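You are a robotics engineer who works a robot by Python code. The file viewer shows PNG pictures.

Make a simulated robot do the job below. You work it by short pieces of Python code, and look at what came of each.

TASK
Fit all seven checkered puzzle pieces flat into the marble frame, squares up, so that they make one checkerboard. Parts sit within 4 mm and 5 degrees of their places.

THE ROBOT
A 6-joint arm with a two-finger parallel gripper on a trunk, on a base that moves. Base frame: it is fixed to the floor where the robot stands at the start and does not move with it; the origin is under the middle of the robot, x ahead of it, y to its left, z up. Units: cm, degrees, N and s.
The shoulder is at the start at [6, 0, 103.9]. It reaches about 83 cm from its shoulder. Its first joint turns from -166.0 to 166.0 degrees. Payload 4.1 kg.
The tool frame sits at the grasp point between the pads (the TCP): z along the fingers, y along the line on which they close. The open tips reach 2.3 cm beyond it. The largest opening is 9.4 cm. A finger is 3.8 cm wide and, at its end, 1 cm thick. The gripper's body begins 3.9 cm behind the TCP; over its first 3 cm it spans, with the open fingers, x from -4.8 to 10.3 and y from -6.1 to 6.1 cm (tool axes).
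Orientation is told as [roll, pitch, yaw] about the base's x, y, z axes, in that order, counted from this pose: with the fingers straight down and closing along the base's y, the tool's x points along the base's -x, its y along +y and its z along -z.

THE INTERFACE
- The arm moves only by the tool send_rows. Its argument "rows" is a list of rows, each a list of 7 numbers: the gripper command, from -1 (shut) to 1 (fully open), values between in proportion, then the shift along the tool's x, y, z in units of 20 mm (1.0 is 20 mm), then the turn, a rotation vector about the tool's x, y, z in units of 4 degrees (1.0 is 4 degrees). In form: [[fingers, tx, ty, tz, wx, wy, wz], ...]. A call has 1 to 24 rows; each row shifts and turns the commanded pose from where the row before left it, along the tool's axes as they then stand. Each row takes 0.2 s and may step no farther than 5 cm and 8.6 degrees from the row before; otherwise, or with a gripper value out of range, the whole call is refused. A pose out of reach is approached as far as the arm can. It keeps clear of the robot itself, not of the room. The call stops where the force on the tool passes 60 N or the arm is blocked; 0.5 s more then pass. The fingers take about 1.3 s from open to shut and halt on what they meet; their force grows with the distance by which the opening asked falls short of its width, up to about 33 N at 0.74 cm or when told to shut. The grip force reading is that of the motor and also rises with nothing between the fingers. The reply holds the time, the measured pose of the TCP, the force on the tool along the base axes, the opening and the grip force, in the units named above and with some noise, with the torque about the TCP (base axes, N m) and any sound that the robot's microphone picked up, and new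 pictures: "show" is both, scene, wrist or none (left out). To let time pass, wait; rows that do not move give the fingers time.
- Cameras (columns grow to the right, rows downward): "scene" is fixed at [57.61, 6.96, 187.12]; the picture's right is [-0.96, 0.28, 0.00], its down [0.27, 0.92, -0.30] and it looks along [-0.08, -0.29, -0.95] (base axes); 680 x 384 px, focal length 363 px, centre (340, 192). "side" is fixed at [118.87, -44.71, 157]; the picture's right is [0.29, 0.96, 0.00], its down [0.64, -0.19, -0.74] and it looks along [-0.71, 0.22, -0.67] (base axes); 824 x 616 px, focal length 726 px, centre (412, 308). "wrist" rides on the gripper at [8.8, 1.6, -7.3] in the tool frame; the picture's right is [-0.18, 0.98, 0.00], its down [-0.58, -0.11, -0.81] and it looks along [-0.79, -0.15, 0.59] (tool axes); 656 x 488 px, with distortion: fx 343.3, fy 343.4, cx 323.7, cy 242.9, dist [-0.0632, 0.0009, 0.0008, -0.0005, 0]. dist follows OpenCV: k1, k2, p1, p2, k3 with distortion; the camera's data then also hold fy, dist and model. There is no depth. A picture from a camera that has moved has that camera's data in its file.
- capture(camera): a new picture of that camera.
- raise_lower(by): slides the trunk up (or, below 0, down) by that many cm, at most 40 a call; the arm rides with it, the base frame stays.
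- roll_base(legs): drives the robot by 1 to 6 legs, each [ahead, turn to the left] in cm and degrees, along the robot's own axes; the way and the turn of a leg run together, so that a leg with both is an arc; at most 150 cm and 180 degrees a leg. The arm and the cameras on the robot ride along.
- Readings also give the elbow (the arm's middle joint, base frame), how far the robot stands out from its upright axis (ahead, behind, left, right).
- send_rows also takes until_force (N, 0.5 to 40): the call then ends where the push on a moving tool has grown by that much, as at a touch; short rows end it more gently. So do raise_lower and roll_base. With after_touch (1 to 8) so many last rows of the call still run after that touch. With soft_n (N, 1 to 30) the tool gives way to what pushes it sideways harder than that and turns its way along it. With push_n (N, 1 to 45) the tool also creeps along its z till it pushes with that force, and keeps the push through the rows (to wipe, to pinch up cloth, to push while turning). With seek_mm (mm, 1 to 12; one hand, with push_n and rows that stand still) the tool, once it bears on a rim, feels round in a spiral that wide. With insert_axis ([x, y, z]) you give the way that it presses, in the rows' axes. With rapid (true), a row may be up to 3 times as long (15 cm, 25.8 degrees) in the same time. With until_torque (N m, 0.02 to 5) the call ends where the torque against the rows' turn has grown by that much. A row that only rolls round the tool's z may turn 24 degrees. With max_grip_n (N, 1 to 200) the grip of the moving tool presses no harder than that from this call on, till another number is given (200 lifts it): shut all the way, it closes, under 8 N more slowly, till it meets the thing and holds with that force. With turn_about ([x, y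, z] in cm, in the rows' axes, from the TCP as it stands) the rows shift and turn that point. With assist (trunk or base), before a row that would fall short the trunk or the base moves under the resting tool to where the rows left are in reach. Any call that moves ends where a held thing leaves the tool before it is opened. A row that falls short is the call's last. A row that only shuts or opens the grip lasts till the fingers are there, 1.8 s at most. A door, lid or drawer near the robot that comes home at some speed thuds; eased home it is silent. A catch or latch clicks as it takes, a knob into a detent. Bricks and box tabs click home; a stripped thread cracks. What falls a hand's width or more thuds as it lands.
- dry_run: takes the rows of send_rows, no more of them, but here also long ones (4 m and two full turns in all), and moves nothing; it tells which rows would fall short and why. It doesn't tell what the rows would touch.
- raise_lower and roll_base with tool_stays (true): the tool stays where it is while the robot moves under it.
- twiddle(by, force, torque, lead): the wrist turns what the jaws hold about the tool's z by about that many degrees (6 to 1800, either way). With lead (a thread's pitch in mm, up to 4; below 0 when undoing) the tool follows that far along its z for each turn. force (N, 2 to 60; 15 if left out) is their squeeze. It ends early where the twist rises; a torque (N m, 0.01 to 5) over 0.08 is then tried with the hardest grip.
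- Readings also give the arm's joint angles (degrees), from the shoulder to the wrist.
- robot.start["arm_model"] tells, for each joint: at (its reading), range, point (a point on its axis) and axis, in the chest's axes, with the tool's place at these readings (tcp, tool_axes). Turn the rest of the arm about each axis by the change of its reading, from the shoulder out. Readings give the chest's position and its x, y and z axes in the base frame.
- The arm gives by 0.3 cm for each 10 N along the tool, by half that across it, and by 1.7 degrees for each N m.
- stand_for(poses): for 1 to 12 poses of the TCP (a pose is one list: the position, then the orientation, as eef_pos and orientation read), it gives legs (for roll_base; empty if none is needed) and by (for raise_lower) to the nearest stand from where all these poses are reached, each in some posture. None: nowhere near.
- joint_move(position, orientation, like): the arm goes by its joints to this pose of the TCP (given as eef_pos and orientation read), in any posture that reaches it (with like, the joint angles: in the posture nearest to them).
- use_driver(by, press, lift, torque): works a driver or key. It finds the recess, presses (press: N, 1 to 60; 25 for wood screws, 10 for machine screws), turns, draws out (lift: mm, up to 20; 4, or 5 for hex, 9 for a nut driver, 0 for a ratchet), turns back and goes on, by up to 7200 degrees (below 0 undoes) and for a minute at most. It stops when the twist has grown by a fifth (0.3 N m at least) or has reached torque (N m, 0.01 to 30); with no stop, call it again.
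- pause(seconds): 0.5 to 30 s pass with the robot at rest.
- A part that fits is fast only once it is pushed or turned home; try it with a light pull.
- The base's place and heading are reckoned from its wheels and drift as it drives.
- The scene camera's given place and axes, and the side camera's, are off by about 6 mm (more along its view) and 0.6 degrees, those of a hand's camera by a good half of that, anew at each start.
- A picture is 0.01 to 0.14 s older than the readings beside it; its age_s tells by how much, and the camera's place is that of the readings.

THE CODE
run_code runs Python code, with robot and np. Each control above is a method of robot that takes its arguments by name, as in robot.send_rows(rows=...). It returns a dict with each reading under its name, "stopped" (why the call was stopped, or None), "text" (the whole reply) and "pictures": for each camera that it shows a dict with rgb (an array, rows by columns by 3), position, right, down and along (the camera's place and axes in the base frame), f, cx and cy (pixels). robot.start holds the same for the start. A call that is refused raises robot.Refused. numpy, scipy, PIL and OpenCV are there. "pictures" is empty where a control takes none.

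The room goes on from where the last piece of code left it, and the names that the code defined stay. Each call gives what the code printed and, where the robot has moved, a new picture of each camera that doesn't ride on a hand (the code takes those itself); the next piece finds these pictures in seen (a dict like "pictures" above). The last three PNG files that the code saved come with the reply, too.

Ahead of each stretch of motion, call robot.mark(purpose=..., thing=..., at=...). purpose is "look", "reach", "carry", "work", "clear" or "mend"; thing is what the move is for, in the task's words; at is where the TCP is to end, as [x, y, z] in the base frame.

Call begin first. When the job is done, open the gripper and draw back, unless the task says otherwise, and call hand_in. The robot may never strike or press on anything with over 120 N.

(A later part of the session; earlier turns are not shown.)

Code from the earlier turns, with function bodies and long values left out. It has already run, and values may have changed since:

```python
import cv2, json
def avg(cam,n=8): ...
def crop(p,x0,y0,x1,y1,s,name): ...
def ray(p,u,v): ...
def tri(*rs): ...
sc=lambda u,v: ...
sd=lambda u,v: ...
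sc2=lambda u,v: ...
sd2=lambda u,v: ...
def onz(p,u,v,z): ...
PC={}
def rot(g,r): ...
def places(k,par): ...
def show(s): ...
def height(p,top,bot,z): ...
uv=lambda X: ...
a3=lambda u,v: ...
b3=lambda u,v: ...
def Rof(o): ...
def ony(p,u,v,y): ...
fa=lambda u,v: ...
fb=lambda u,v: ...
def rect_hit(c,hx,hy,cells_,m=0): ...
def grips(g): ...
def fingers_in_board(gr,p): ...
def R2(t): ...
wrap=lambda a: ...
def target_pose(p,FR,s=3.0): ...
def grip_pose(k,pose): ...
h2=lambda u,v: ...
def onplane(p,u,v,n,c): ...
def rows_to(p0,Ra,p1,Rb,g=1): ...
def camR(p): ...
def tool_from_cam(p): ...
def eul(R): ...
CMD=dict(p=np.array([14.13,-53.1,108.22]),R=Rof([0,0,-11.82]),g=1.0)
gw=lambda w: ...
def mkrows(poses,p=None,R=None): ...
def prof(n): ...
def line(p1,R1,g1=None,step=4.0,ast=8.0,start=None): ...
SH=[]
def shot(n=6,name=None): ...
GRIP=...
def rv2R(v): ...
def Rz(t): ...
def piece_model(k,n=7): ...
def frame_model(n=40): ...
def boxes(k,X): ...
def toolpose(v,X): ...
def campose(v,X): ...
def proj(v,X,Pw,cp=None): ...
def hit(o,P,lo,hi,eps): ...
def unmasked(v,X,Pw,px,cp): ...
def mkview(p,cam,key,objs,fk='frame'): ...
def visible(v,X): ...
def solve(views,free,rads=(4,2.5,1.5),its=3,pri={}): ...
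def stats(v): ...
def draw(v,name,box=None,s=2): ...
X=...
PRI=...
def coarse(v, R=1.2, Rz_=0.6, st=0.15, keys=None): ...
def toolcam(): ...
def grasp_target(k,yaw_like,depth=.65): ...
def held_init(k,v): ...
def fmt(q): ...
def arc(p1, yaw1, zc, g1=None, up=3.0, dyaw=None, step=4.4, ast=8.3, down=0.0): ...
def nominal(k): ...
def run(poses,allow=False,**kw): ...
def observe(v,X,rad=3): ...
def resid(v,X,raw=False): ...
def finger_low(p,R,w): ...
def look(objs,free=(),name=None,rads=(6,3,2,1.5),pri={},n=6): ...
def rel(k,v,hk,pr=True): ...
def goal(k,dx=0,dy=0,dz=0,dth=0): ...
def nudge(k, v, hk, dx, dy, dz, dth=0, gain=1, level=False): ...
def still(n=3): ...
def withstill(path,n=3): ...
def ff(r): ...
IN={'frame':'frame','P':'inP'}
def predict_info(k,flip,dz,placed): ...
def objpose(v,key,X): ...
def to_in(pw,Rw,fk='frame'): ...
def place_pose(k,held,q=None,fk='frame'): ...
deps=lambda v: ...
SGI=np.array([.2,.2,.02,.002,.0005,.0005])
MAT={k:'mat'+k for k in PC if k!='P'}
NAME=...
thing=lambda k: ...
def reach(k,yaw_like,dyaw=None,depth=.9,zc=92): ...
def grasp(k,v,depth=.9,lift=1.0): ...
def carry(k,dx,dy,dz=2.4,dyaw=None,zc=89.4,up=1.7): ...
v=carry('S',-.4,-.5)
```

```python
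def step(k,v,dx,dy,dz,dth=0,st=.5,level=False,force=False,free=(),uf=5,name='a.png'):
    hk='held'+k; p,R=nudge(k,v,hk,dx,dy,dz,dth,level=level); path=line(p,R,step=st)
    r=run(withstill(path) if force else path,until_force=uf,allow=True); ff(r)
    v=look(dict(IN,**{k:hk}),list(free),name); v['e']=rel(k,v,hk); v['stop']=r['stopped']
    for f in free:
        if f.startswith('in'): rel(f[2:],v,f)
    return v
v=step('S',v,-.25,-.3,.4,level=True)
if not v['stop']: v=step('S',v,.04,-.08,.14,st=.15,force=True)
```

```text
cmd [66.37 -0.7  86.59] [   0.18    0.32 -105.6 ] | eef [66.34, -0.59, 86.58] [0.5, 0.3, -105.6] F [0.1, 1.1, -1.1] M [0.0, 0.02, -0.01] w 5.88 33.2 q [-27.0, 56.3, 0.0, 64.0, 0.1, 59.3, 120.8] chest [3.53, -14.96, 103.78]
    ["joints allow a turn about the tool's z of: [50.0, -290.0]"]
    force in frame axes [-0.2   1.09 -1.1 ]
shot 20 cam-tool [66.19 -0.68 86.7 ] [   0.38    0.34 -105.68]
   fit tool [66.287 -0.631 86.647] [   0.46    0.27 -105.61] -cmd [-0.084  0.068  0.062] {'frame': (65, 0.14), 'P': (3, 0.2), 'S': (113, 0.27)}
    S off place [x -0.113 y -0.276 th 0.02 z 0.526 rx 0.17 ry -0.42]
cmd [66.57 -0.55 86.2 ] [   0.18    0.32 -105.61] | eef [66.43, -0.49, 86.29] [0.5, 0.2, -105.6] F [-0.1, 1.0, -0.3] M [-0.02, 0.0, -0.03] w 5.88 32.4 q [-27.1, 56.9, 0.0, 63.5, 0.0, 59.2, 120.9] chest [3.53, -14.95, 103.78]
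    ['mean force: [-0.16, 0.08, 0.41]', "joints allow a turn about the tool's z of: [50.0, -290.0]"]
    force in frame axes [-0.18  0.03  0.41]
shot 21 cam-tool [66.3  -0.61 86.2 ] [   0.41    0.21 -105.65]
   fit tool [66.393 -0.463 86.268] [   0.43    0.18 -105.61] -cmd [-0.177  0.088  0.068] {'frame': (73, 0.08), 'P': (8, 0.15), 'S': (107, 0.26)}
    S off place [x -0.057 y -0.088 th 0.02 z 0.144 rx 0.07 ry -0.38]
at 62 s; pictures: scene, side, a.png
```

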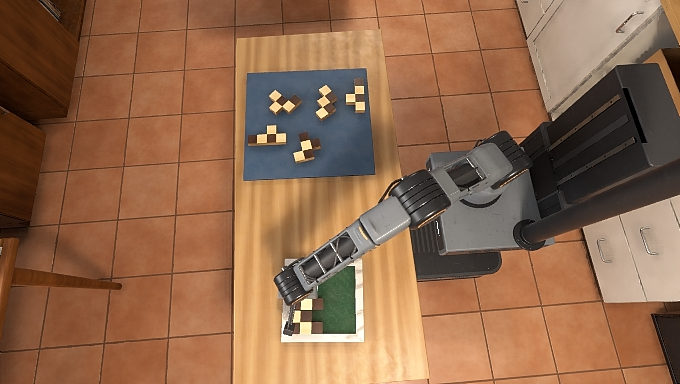

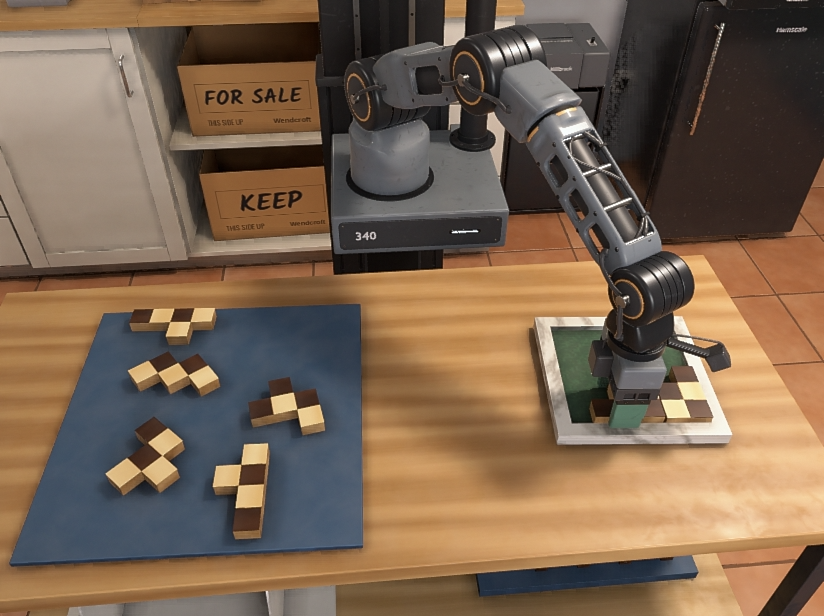

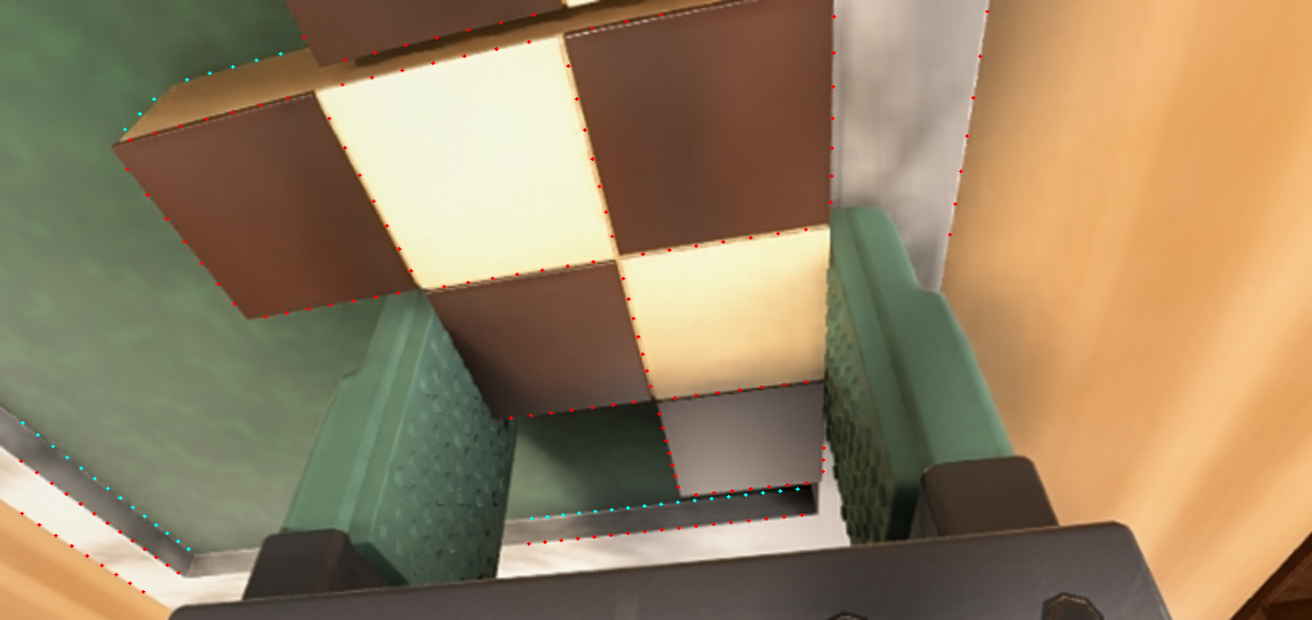

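```python
def release(k,v,away=(-1.5,-2,5),extra=1.0):
    p=CMD['p'].copy(); R=CMD['R']; g=gw(GRIP[k][1]+extra); a=np.array(away,float)
    X['in'+k]=to_in(*objpose(v,'held'+k,X)); X['in'+k][3:]=0; X['in'+k][2]=nominal(k)[2]+np.radians(wrap(np.degrees(X['in'+k][2]-nominal(k)[2]))); PRI['in'+k]=(nominal(k),SGI); IN[k]='in'+k
    robot.mark(purpose='clear',thing=thing(k),at=(p+a).round(1).tolist())
    run([(p,R,g),(p+[0,0,.5],R,g),(p+[0,0,1.8],R,g),(p+a*[.4,.4,.74],R,g),(p+a,R,g)])
    fr=[q for q in IN.values() if q!='frame']
    v=look(IN,fr,'a.png',pri={q:(X[q].copy(),np.array([.05,.05,.005,.002,.0005,.0005])) for q in fr})
    for q in fr: rel(q[2:],v,q)
    return v
v=step('S',v,.045,-.08,.07,st=.15,force=True,name='b.png')
assert not v['stop'] and abs(v['e'][0]-.04)<.06
v=release('S',v)
```

```text
cmd [66.67 -0.57 86.13] [   0.18    0.32 -105.63] | eef [66.56, -0.51, 86.24] [0.6, 0.2, -105.6] F [-2.0, 0.8, 2.1] M [-0.07, -0.03, -0.03] w 5.87 32.9 q [-27.1, 57.2, 0.0, 63.0, -0.1, 59.4, 121.0] chest [3.5, -14.95, 103.79]
    ['mean force: [-1.8, 0.05, 2.62]', "joints allow a turn about the tool's z of: [50.0, -290.0]"]
    force in frame axes [-1.75 -0.44  2.62]
shot 22 cam-tool [66.38 -0.42 86.28] [   0.34    0.15 -105.62]
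   fit tool [66.502 -0.471 86.263] [   0.49    0.13 -105.59] -cmd [-0.168  0.1    0.138] {'frame': (75, 0.11), 'P': (7, 0.2), 'S': (108, 0.25)}
    S off place [x 0.052 y -0.068 th 0.04 z 0.137 rx 0.03 ry -0.45]
cmd [65.17 -2.57 91.13] [   0.18    0.32 -105.63] | eef [65.24, -2.67, 91.12] [0.2, 0.3, -105.6] F [-0.6, 0.7, -0.5] M [-0.02, -0.03, -0.02] w 6.97 0.1 q [-25.4, 49.1, 0.0, 69.2, 0.2, 61.4, 119.1] chest [3.5, -14.97, 103.78]
    ["joints allow a turn about the tool's z of: [50.0, -290.0]"]
shot 23 cam-tool [65.07 -2.53 91.07] [   0.1     0.39 -105.67]
   fit tool [65.125 -2.583 91.092] [   0.16    0.32 -105.65] -cmd [-0.045 -0.012 -0.033] {'frame': (129, 0.08), 'S': (52, 0.12)}
    inP [x 7.534 y 7.572 th 180.13 z 0.000 rx -0.00 ry 0.00]
    inS [x 7.546 y 1.376 th 180.00 z 0.000 rx -0.00 ry -0.00]
    P off place [x 0.037 y 0.066 th 0.13 z 0.000 rx -0.00 ry 0.00]
    S off place [x 0.046 y -0.124 th 0.00 z 0.000 rx -0.00 ry -0.00]
at 64 s; pictures: scene, side, b.png, a.png
```

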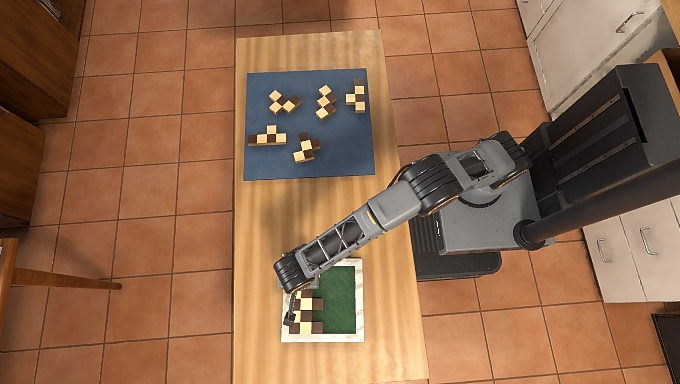

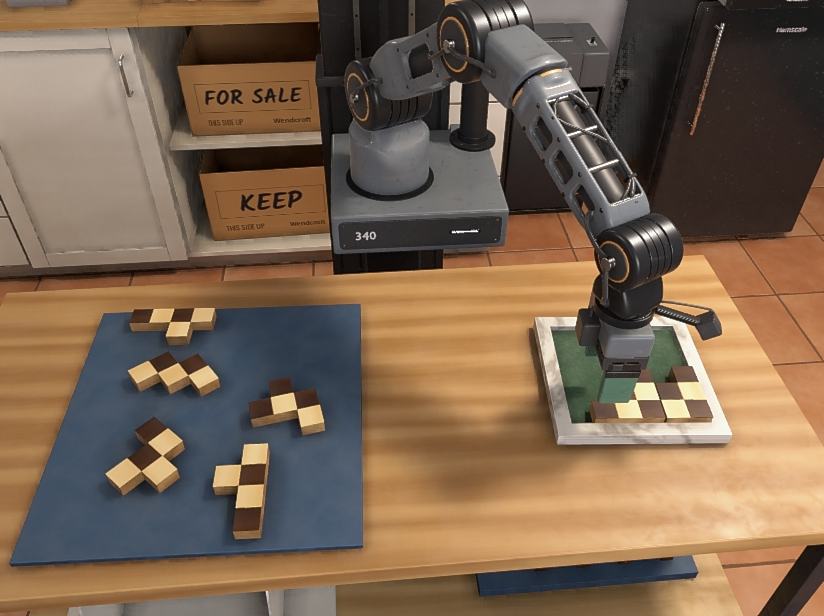

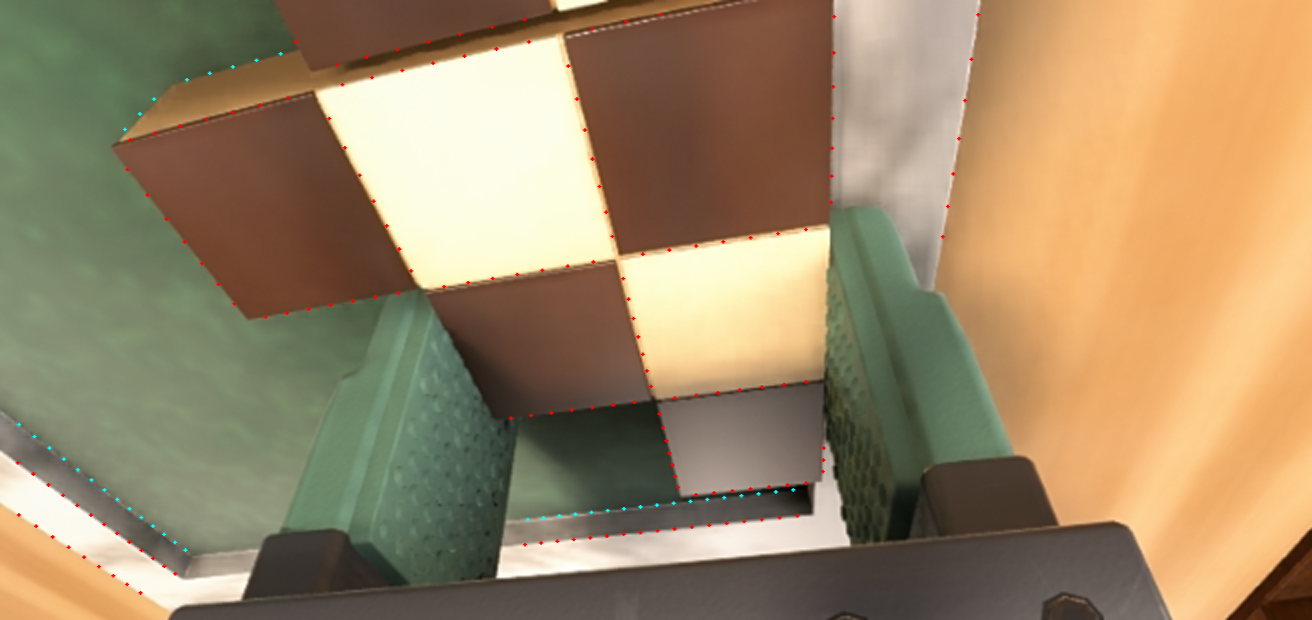

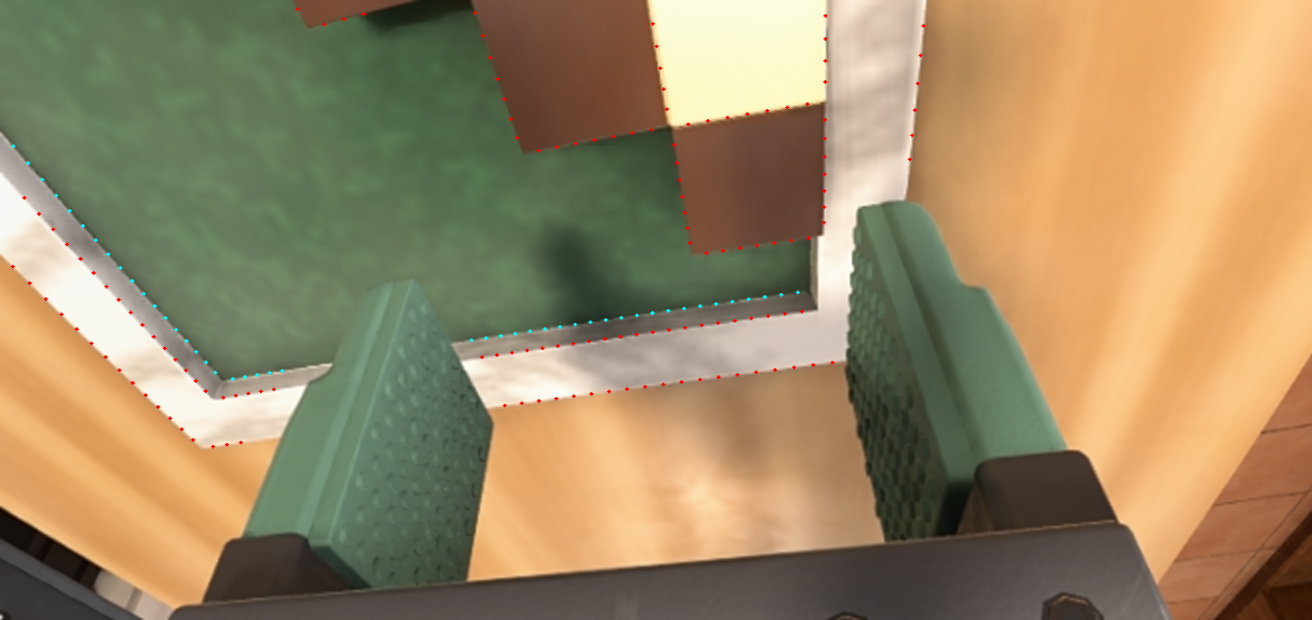

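```python
GRIP['Fb']=(1,3,(-.88,0))
v=reach('Fb',33,depth=.85)
```

```text
grasp [ 53.31 -59.84  85.84] 33.37
19 every row is in reach
cmd [ 53.31 -59.84  88.24] [ 0.    0.   33.37] | eef [53.3, -59.79, 88.12] [0.1, 0.1, 33.5] F [-0.5, -0.2, -0.6] M [0.0, 0.01, 0.02] w 4.35 0.0 q [33.1, 62.9, 0.0, 48.7, -0.1, 68.5, -78.3] chest [3.53, -14.95, 103.78]
    ["joints allow a turn about the tool's z of: [250.0, -90.0]"]
shot 24 cam-tool [ 53.25 -59.88  88.13] [ 0.13  0.13 33.54]
   fit tool [ 53.217 -59.918  88.07 ] [ 0.08  0.17 33.51] -cmd [-0.092 -0.079 -0.171] {'W': (39, 0.23), 'Fa': (52, 0.36), 'Fb': (87, 0.19), 'Yb': (6, 0.56)}
    matFb [ 54.025 -59.372   0.582]
at 69 s; pictures: scene, side, a.png
```

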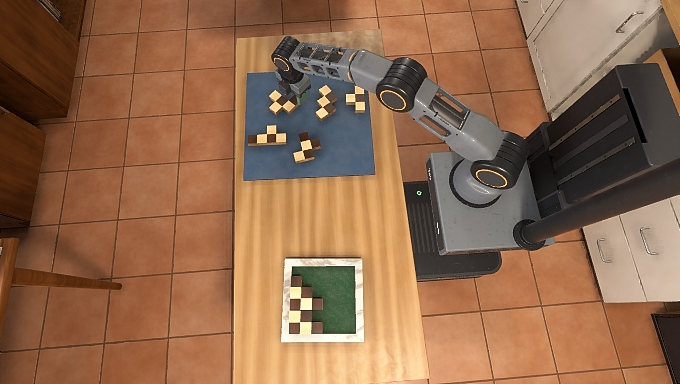

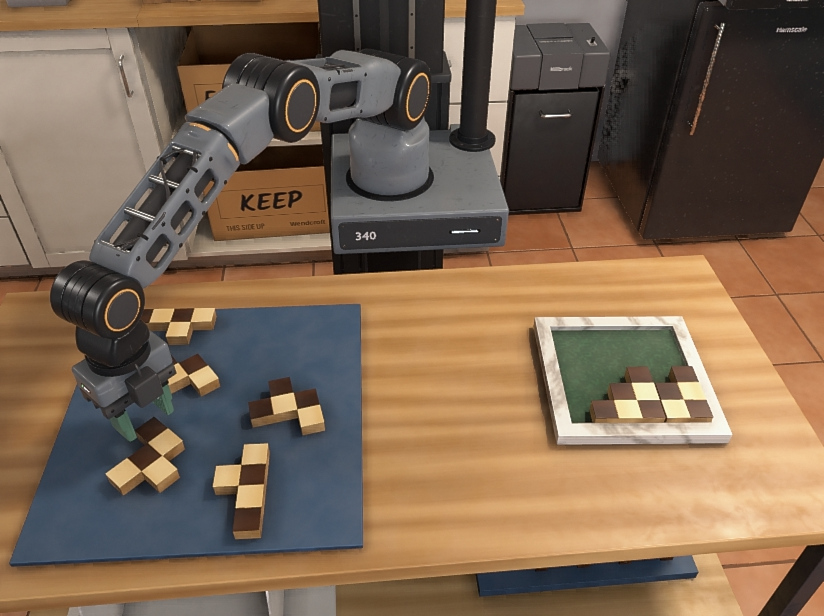

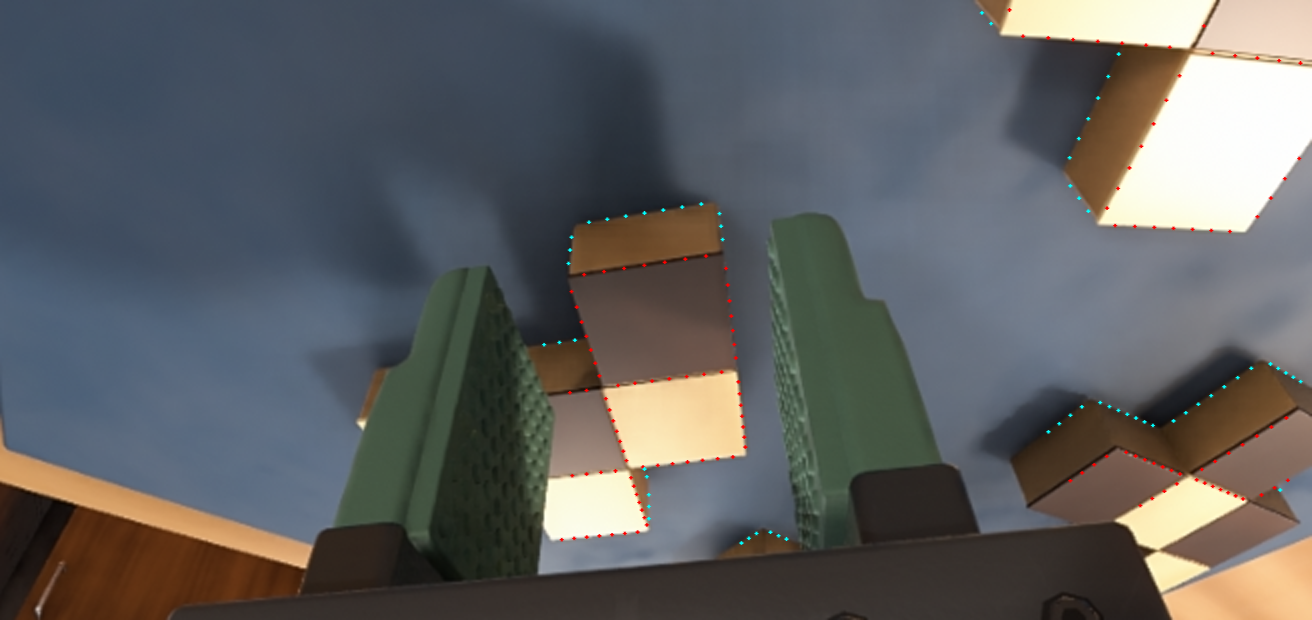

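```python
def grasp(k,v,depth=.85,lift=1.0):
    p,yw=grasp_target(k,eul(CMD['R'])[2],depth); tp,tR=toolpose(v,X); off=(CMD['p']-tp)*[.4,.4,0]+[.07,0,0]
    run(line(p+off,yw,step=1.3),quiet=True)
    u=look(MAT,[],None,n=2); h=held_init(k,u); print('expected',fmt(h))
    assert abs(2.3+h[3]-depth)<.16, 'depth'
    run([(CMD['p'],CMD['R'],-1)])
    robot.mark(purpose='carry',thing=thing(k),at=place_pose(k,h)[0].round(1).tolist())
    hk='held'+k; X[hk]=h.copy(); PRI[hk]=(h,np.array([.1,.01,np.radians(.05),.05,np.radians(.1),np.radians(.2)]))
    del MAT[k]
    run([(CMD['p']+[0,0,lift*f],CMD['R'],-1) for f in (.35,1)])
    return look(dict(MAT,**{k:hk}),[hk],'a.png')
v=grasp('Fb',v)
```

```text
shot 25 cam-tool [ 53.24 -59.76  85.78] [ 0.05  0.28 33.38]
   fit tool [ 53.298 -59.884  85.774] [ 0.17  0.18 33.32] -cmd [-0.099 -0.06  -0.067] {'W': (33, 0.21), 'Fa': (13, 0.3), 'Fb': (69, 0.34)}
expected [x 0.893 y 0.000 th 0.00 z -1.380 rx 0.00 ry 0.00]
cmd [ 53.4  -59.82  85.84] [ 0.    0.   33.37] | eef [53.3, -59.86, 85.84] [0.1, 0.1, 33.4] F [-0.2, 0.2, 0.3] M [-0.06, -0.05, 0.02] w 2.85 33.0 q [33.0, 64.8, 0.0, 49.0, -0.1, 66.2, -78.1] chest [3.52, -14.97, 103.78]
    ['mean force: [0.1, 0.0, 0.07]', "joints allow a turn about the tool's z of: [250.0, -90.0]"]
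cmd [ 53.4  -59.82  86.84] [ 0.    0.   33.37] | eef [53.34, -59.79, 86.89] [0.2, 0.2, 33.4] F [-0.6, -1.0, -0.8] M [-0.01, 0.02, 0.01] w 2.85 33.2 q [33.0, 63.7, 0.0, 49.4, -0.2, 67.1, -78.1] chest [3.54, -14.98, 103.78]
    ["joints allow a turn about the tool's z of: [250.0, -90.0]"]
shot 26 cam-tool [ 53.17 -59.77  86.98] [ 0.03  0.15 33.38]
   fit tool [ 53.192 -59.814  86.834] [ 0.05  0.26 33.39] -cmd [-0.204  0.011 -0.008] {'W': (35, 0.3), 'Fa': (31, 0.42), 'Fb': (40, 0.45)}
    heldFb [x 0.969 y -0.005 th -0.01 z -1.361 rx -0.00 ry 0.20]
at 71 s; pictures: scene, side, a.png
```

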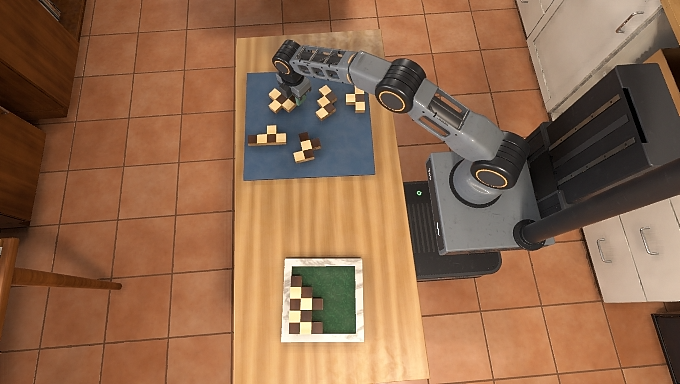

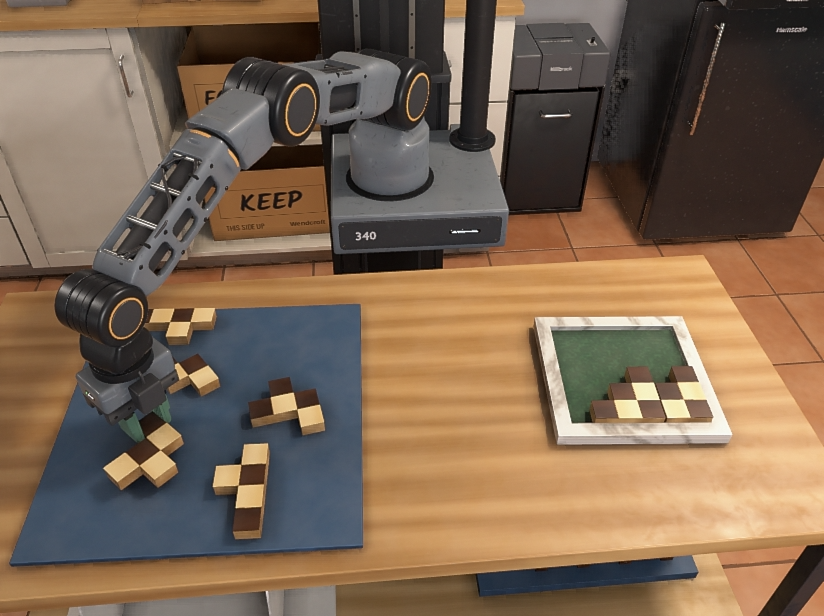

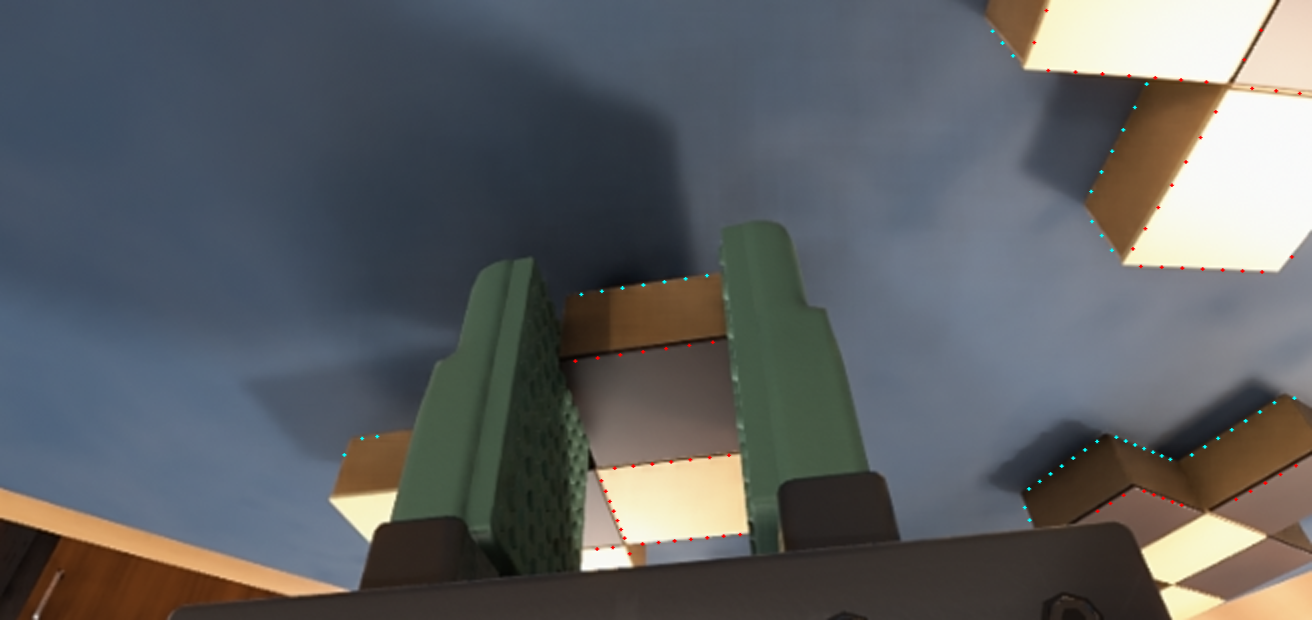

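```python
h0=PRI['heldFb'][0]
for i in (25,26):
    u=mkview(SH[i],'wrist','tmp',{'Fb':'heldT'}); X['heldT']=h0.copy(); s_=solve([u],['heldT'],rads=(5,3,2,1.5),pri={'heldT':(h0,np.array([.3,.3,.03,.3,.03,.05]))}); print(i,fmt(X['heldT']),fmt(s_['heldT']),stats(u))
a=np.vstack([SH[25]['rgb'][125:290,150:400],SH[26]['rgb'][125:290,150:400]]); crop(a,0,0,250,330,4,'a.png')
```

```text
25 [x 0.954 y 0.020 th -0.09 z -1.405 rx -0.63 ry 0.27] [x 0.039 y 0.012 th 0.21 z 0.039 rx 0.43 ry 0.26] {'Fb': (69, 0.24)}
26 [x 0.888 y 0.045 th -0.72 z -1.270 rx -0.57 ry 1.02] [x 0.083 y 0.051 th 0.69 z 0.082 rx 0.69 ry 0.45] {'Fb': (39, 0.1)}
at 71 s; pictures: a.png
```

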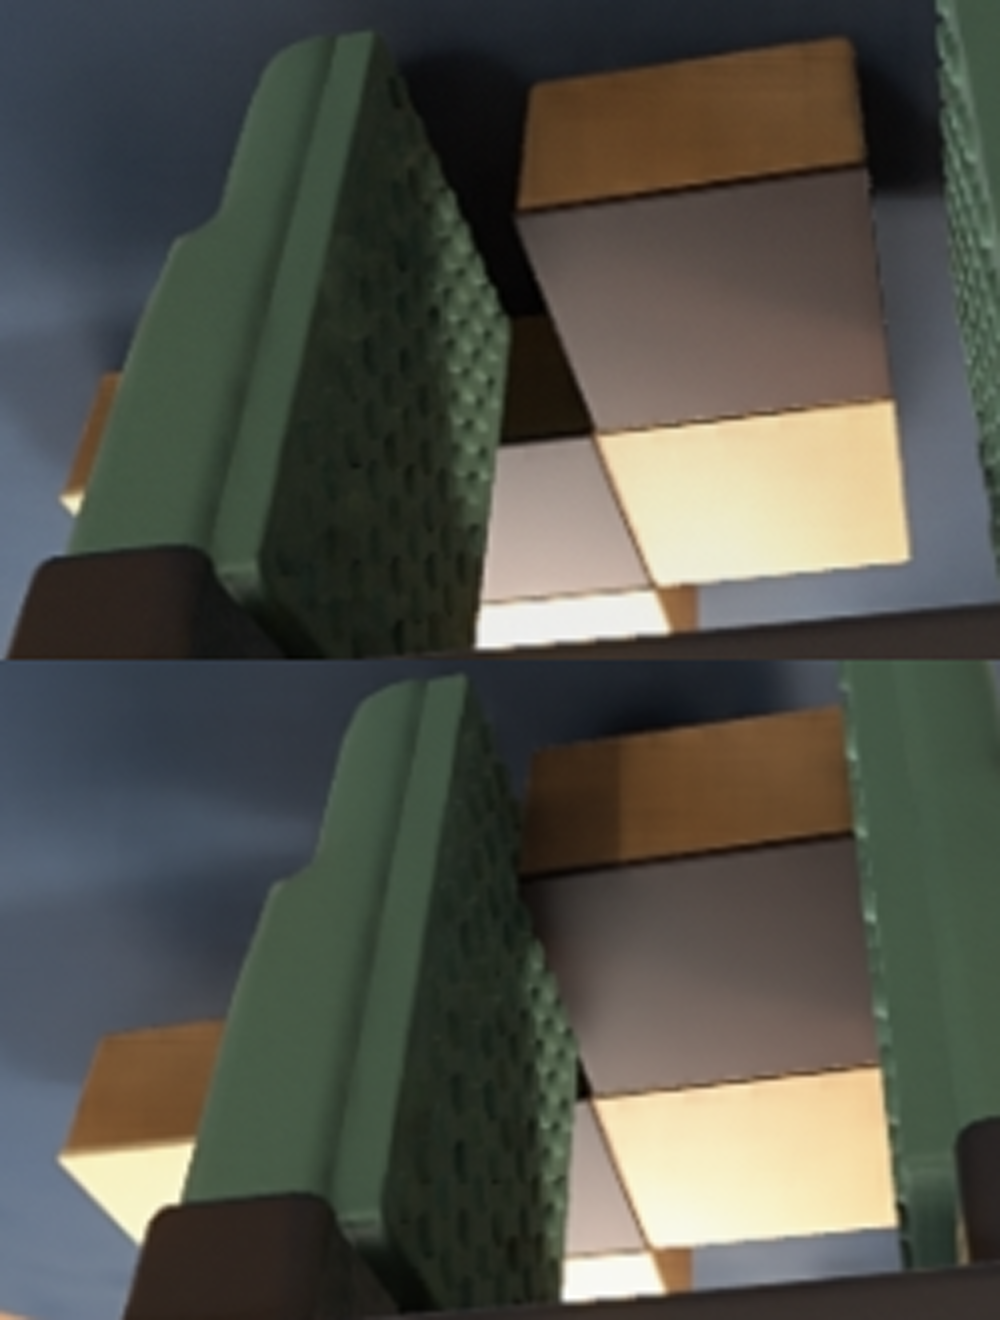

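```python
PRI['heldFb']=(h0,np.array([.1,.015,np.radians(.12),.05,np.radians(.15),np.radians(.3)]))
v=carry('Fb',-.3,-.1,dz=2.3)
D4=avg('side',6); crop(D4,600,320,745,455,7,'b.png')
```

```text
23 -48.992640904270274 every row is in reach
cmd [57.76 12.17 88.44] [  0.     0.   -15.62] | eef [57.63, 12.1, 88.41] [0.1, 0.2, -15.3] F [0.5, 1.1, -0.9] M [0.06, 0.03, 0.03] w 2.85 32.9 q [-42.0, 48.9, 0.0, 74.6, 0.2, 56.8, 45.4] chest [3.53, -14.95, 103.78]
    ["joints allow a turn about the tool's z of: [120.0, -210.0]"]
shot 27 cam-tool [57.63 12.12 88.42] [ -0.13   0.2  -15.37]
   fit tool [57.645 12.137 88.425] [ -0.02   0.2  -15.32] -cmd [-0.112 -0.035 -0.017] {'frame': (128, 0.08), 'P': (2, 1.01), 'Fb': (34, 0.28)}
    heldFb [x 0.923 y -0.003 th -0.02 z -1.349 rx 0.01 ry 0.00]
    Fb off place [x -0.437 y -0.142 th 0.30 z 2.282 rx -0.00 ry 0.21]
at 76 s; pictures: scene, side, a.png, b.png
```

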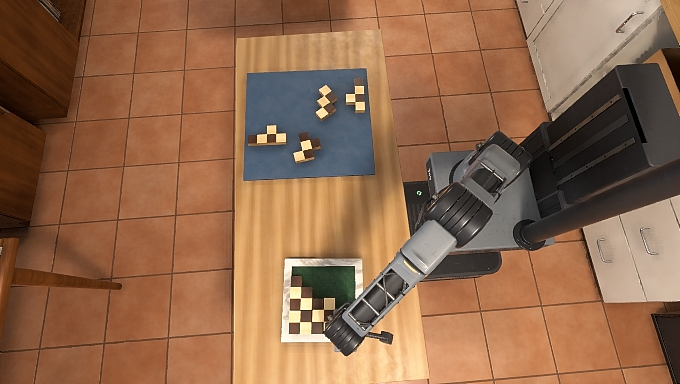

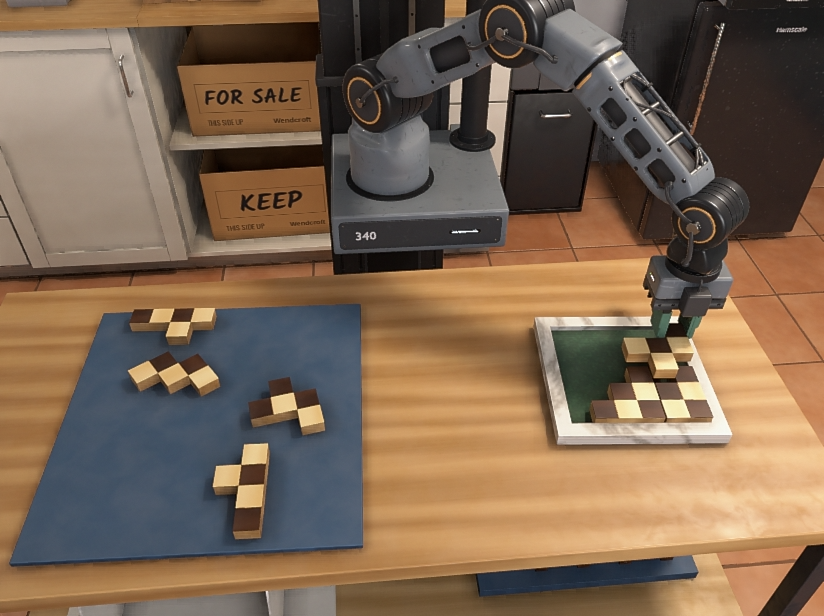

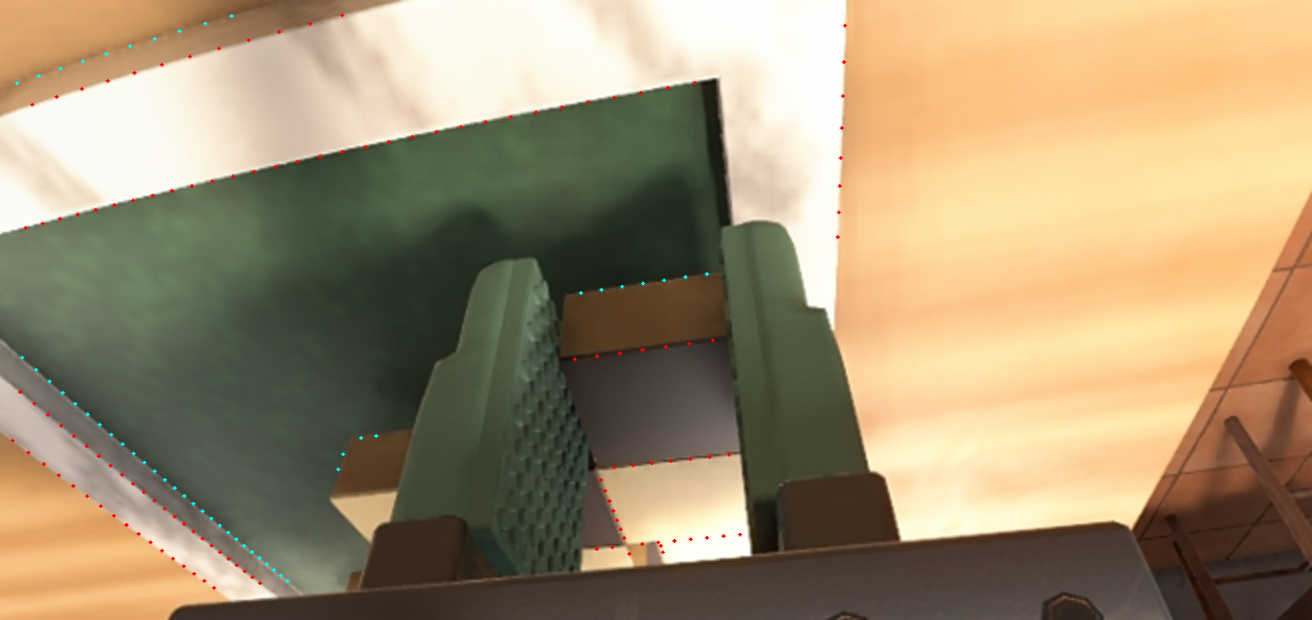

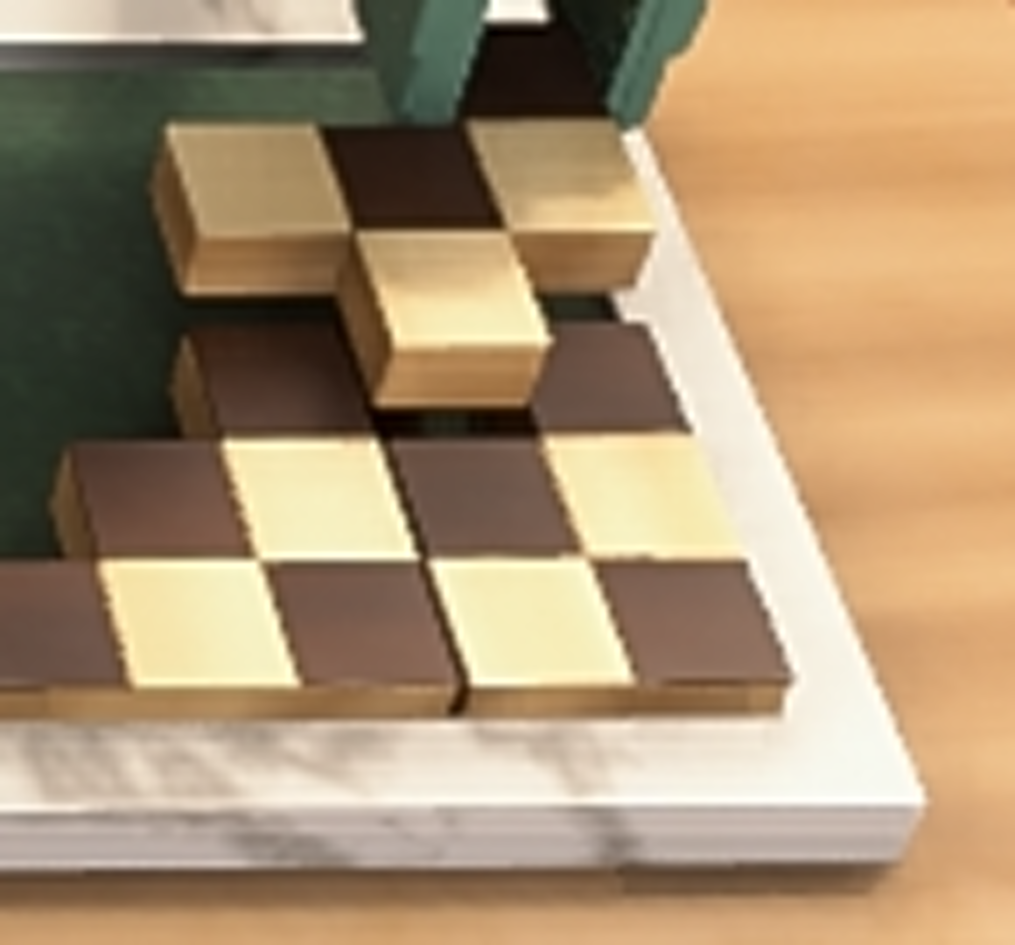

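```python
def hand_mask(u,tp,tR,w):
    pts=[]
    def box(lo,hi): return np.array([[x,y,z] for x in (lo[0],hi[0]) for y in (lo[1],hi[1]) for z in (lo[2],hi[2])])
    m=np.zeros(u['im'].shape[:2],np.uint8)
    for b in [box([-2,w/2-.1,-4],[2,w/2+1.8,2.4]),box([-2,-w/2-1.8,-4],[2,-w/2+.1,2.4]),box([-3.2,-6.3,-11],[3.2,6.3,-3.7]),box([-5,-2.2,-9],[0,2.2,-3.7]),box([-5,-5,-25],[5,5,-10]),box([2,-1,-11],[11,4,-5.3])]:
        cv2.fillConvexPoly(m,cv2.convexHull(np.round(proj(u,X,b@tR.T+tp)).astype(np.int32)),1)
    m=cv2.dilate(m,np.ones((3,3),np.uint8))
    return lambda px:m[np.round(px[:,1]).astype(int).clip(0,m.shape[0]-1),np.round(px[:,0]).astype(int).clip(0,m.shape[1]-1)]==0
def side_check(v,k=None,name='b.png'):
    D=avg('side',6); objs={'frame':'frame'}; pri={}
    for q in IN:
        if q!='frame': X['inD'+q]=X[IN[q]].copy(); objs[q]='inD'+q
    if k: X['inD'+k]=to_in(*objpose(v,'held'+k,X)); objs[k]='inD'+k
    fr=[q for q in objs.values() if q!='frame']
    for q in fr: pri[q]=(X[q].copy(),np.array([.3,.3,.02,.001,.0005,.0005]))
    X['sideT']=X['side'].copy(); pri['sideT']=(X['side'].copy(),np.r_[[.01]*3,[.00005]*3])
    u=mkview(D,'side','sideT',objs); u['mask']=hand_mask(u,*toolpose(v,X),v['p']['w'])
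    s_=solve([u],fr+['sideT'],rads=(2,1.5,1.2),pri=pri); print('  side',stats(u))
    for q in fr: rel(q[3:],u,q)
    if name: draw(u,name,(525,305,745,455),5)
    return u
v=step('Fb',v,-.3,-.04,1.98,st=.25)
side_check(v,'Fb');
```

```text
cmd [57.93 12.25 88.14] [  0.     0.   -15.92] | eef [57.86, 12.19, 88.24] [0.0, 0.2, -15.9] F [-0.3, 0.3, -0.8] M [-0.01, 0.03, 0.0] w 2.85 33.0 q [-42.0, 49.4, 0.0, 73.9, 0.2, 56.9, 45.9] chest [3.53, -14.94, 103.78]
    ["joints allow a turn about the tool's z of: [120.0, -210.0]"]
    force in frame axes [-0.37  0.21 -0.8 ]
shot 28 cam-tool [57.71 12.24 88.27] [ -0.07   0.23 -15.76]
   fit tool [57.782 12.287 88.259] [ -0.03   0.23 -15.83] -cmd [-0.151  0.038  0.119] {'frame': (132, 0.08), 'P': (1, 1.05), 'Fb': (39, 0.35)}
    Fb off place [x -0.367 y 0.004 th -0.22 z 2.114 rx -0.01 ry 0.23]
  side {'frame': (253, 0.1), 'P': (92, 0.13), 'S': (150, 0.1), 'Fb': (123, 0.07)}
    P off place [x 0.021 y 0.065 th 0.34 z 0.000 rx -0.00 ry 0.00]
    S off place [x 0.021 y -0.090 th -0.06 z 0.000 rx -0.00 ry -0.00]
    Fb off place [x -0.215 y -0.069 th -0.06 z 2.114 rx -0.01 ry 0.23]
at 77 s; pictures: scene, side, a.png, b.png
```

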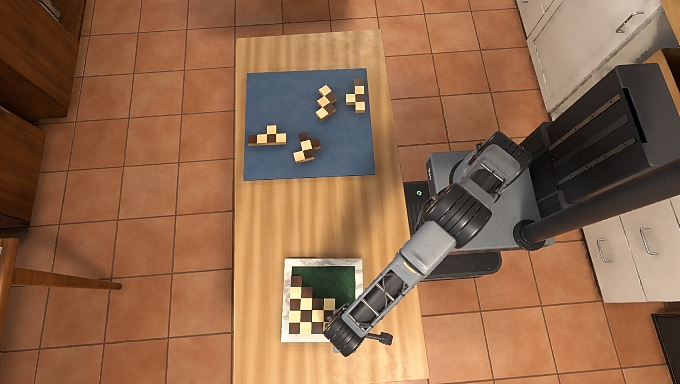

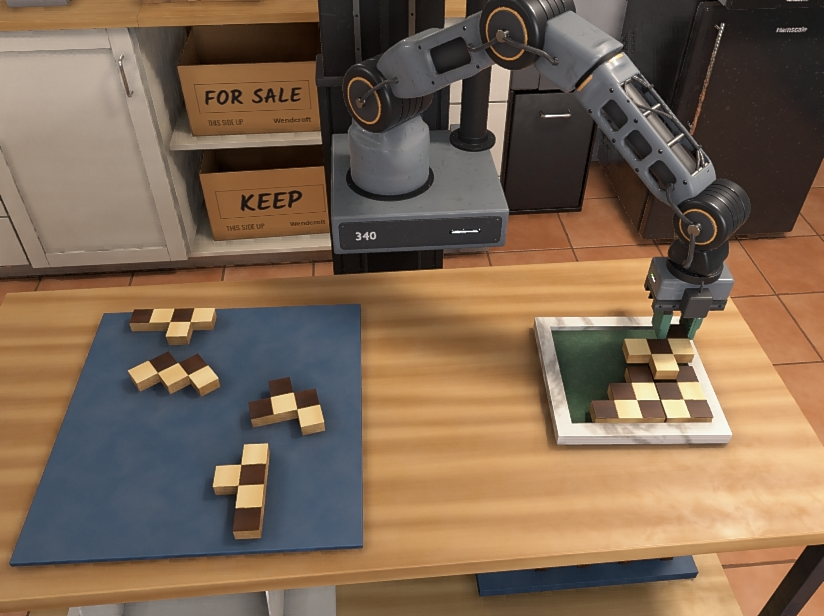

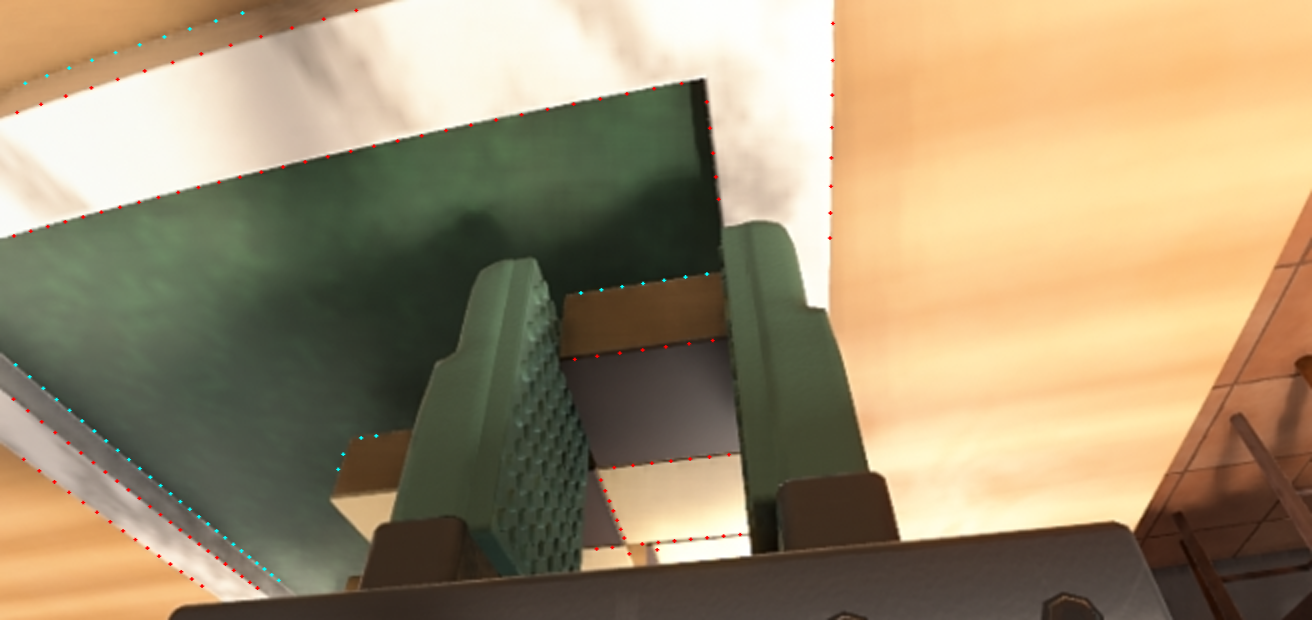

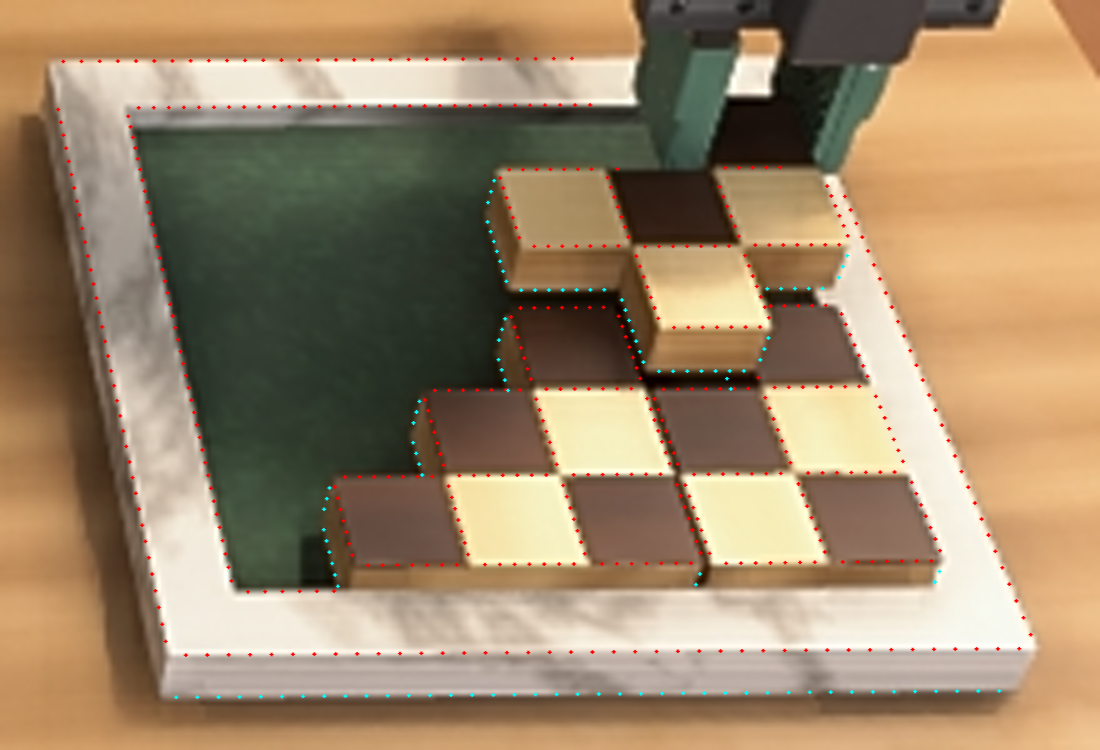

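```python
v=step('Fb',v,-.25,-.035,.4,dth=-.1,st=.35,uf=3)
side_check(v,'Fb');
```

```text
cmd [58.03 12.17 86.43] [  0.    0.  -15.8] | eef [58.06, 12.1, 86.4] [0.0, 0.3, -15.9] F [-0.2, -0.1, -0.1] M [0.01, 0.04, 0.01] w 2.85 33.1 q [-41.8, 51.4, 0.0, 73.7, 0.2, 55.1, 45.6] chest [3.53, -14.95, 103.78]
    ["joints allow a turn about the tool's z of: [120.0, -210.0]"]
    force in frame axes [-0.17 -0.15 -0.1 ]
shot 29 cam-tool [57.91 12.18 86.41] [ -0.05   0.29 -15.77]
   fit tool [58.016 12.11  86.41 ] [ -0.05   0.28 -15.83] -cmd [-0.013 -0.064 -0.016] {'frame': (96, 0.09), 'P': (1, 0.52), 'Fb': (39, 0.37)}
    Fb off place [x -0.095 y -0.104 th -0.22 z 0.262 rx -0.04 ry 0.29]
  side {'frame': (250, 0.11), 'P': (89, 0.18), 'S': (137, 0.11), 'Fb': (90, 0.07)}
    P off place [x 0.011 y 0.052 th 0.69 z 0.000 rx -0.00 ry 0.00]
    S off place [x 0.024 y -0.097 th 0.02 z 0.000 rx -0.00 ry 0.00]
    Fb off place [x 0.044 y -0.179 th -0.31 z 0.263 rx -0.04 ry 0.29]
at 79 s; pictures: scene, side, a.png, b.png
```

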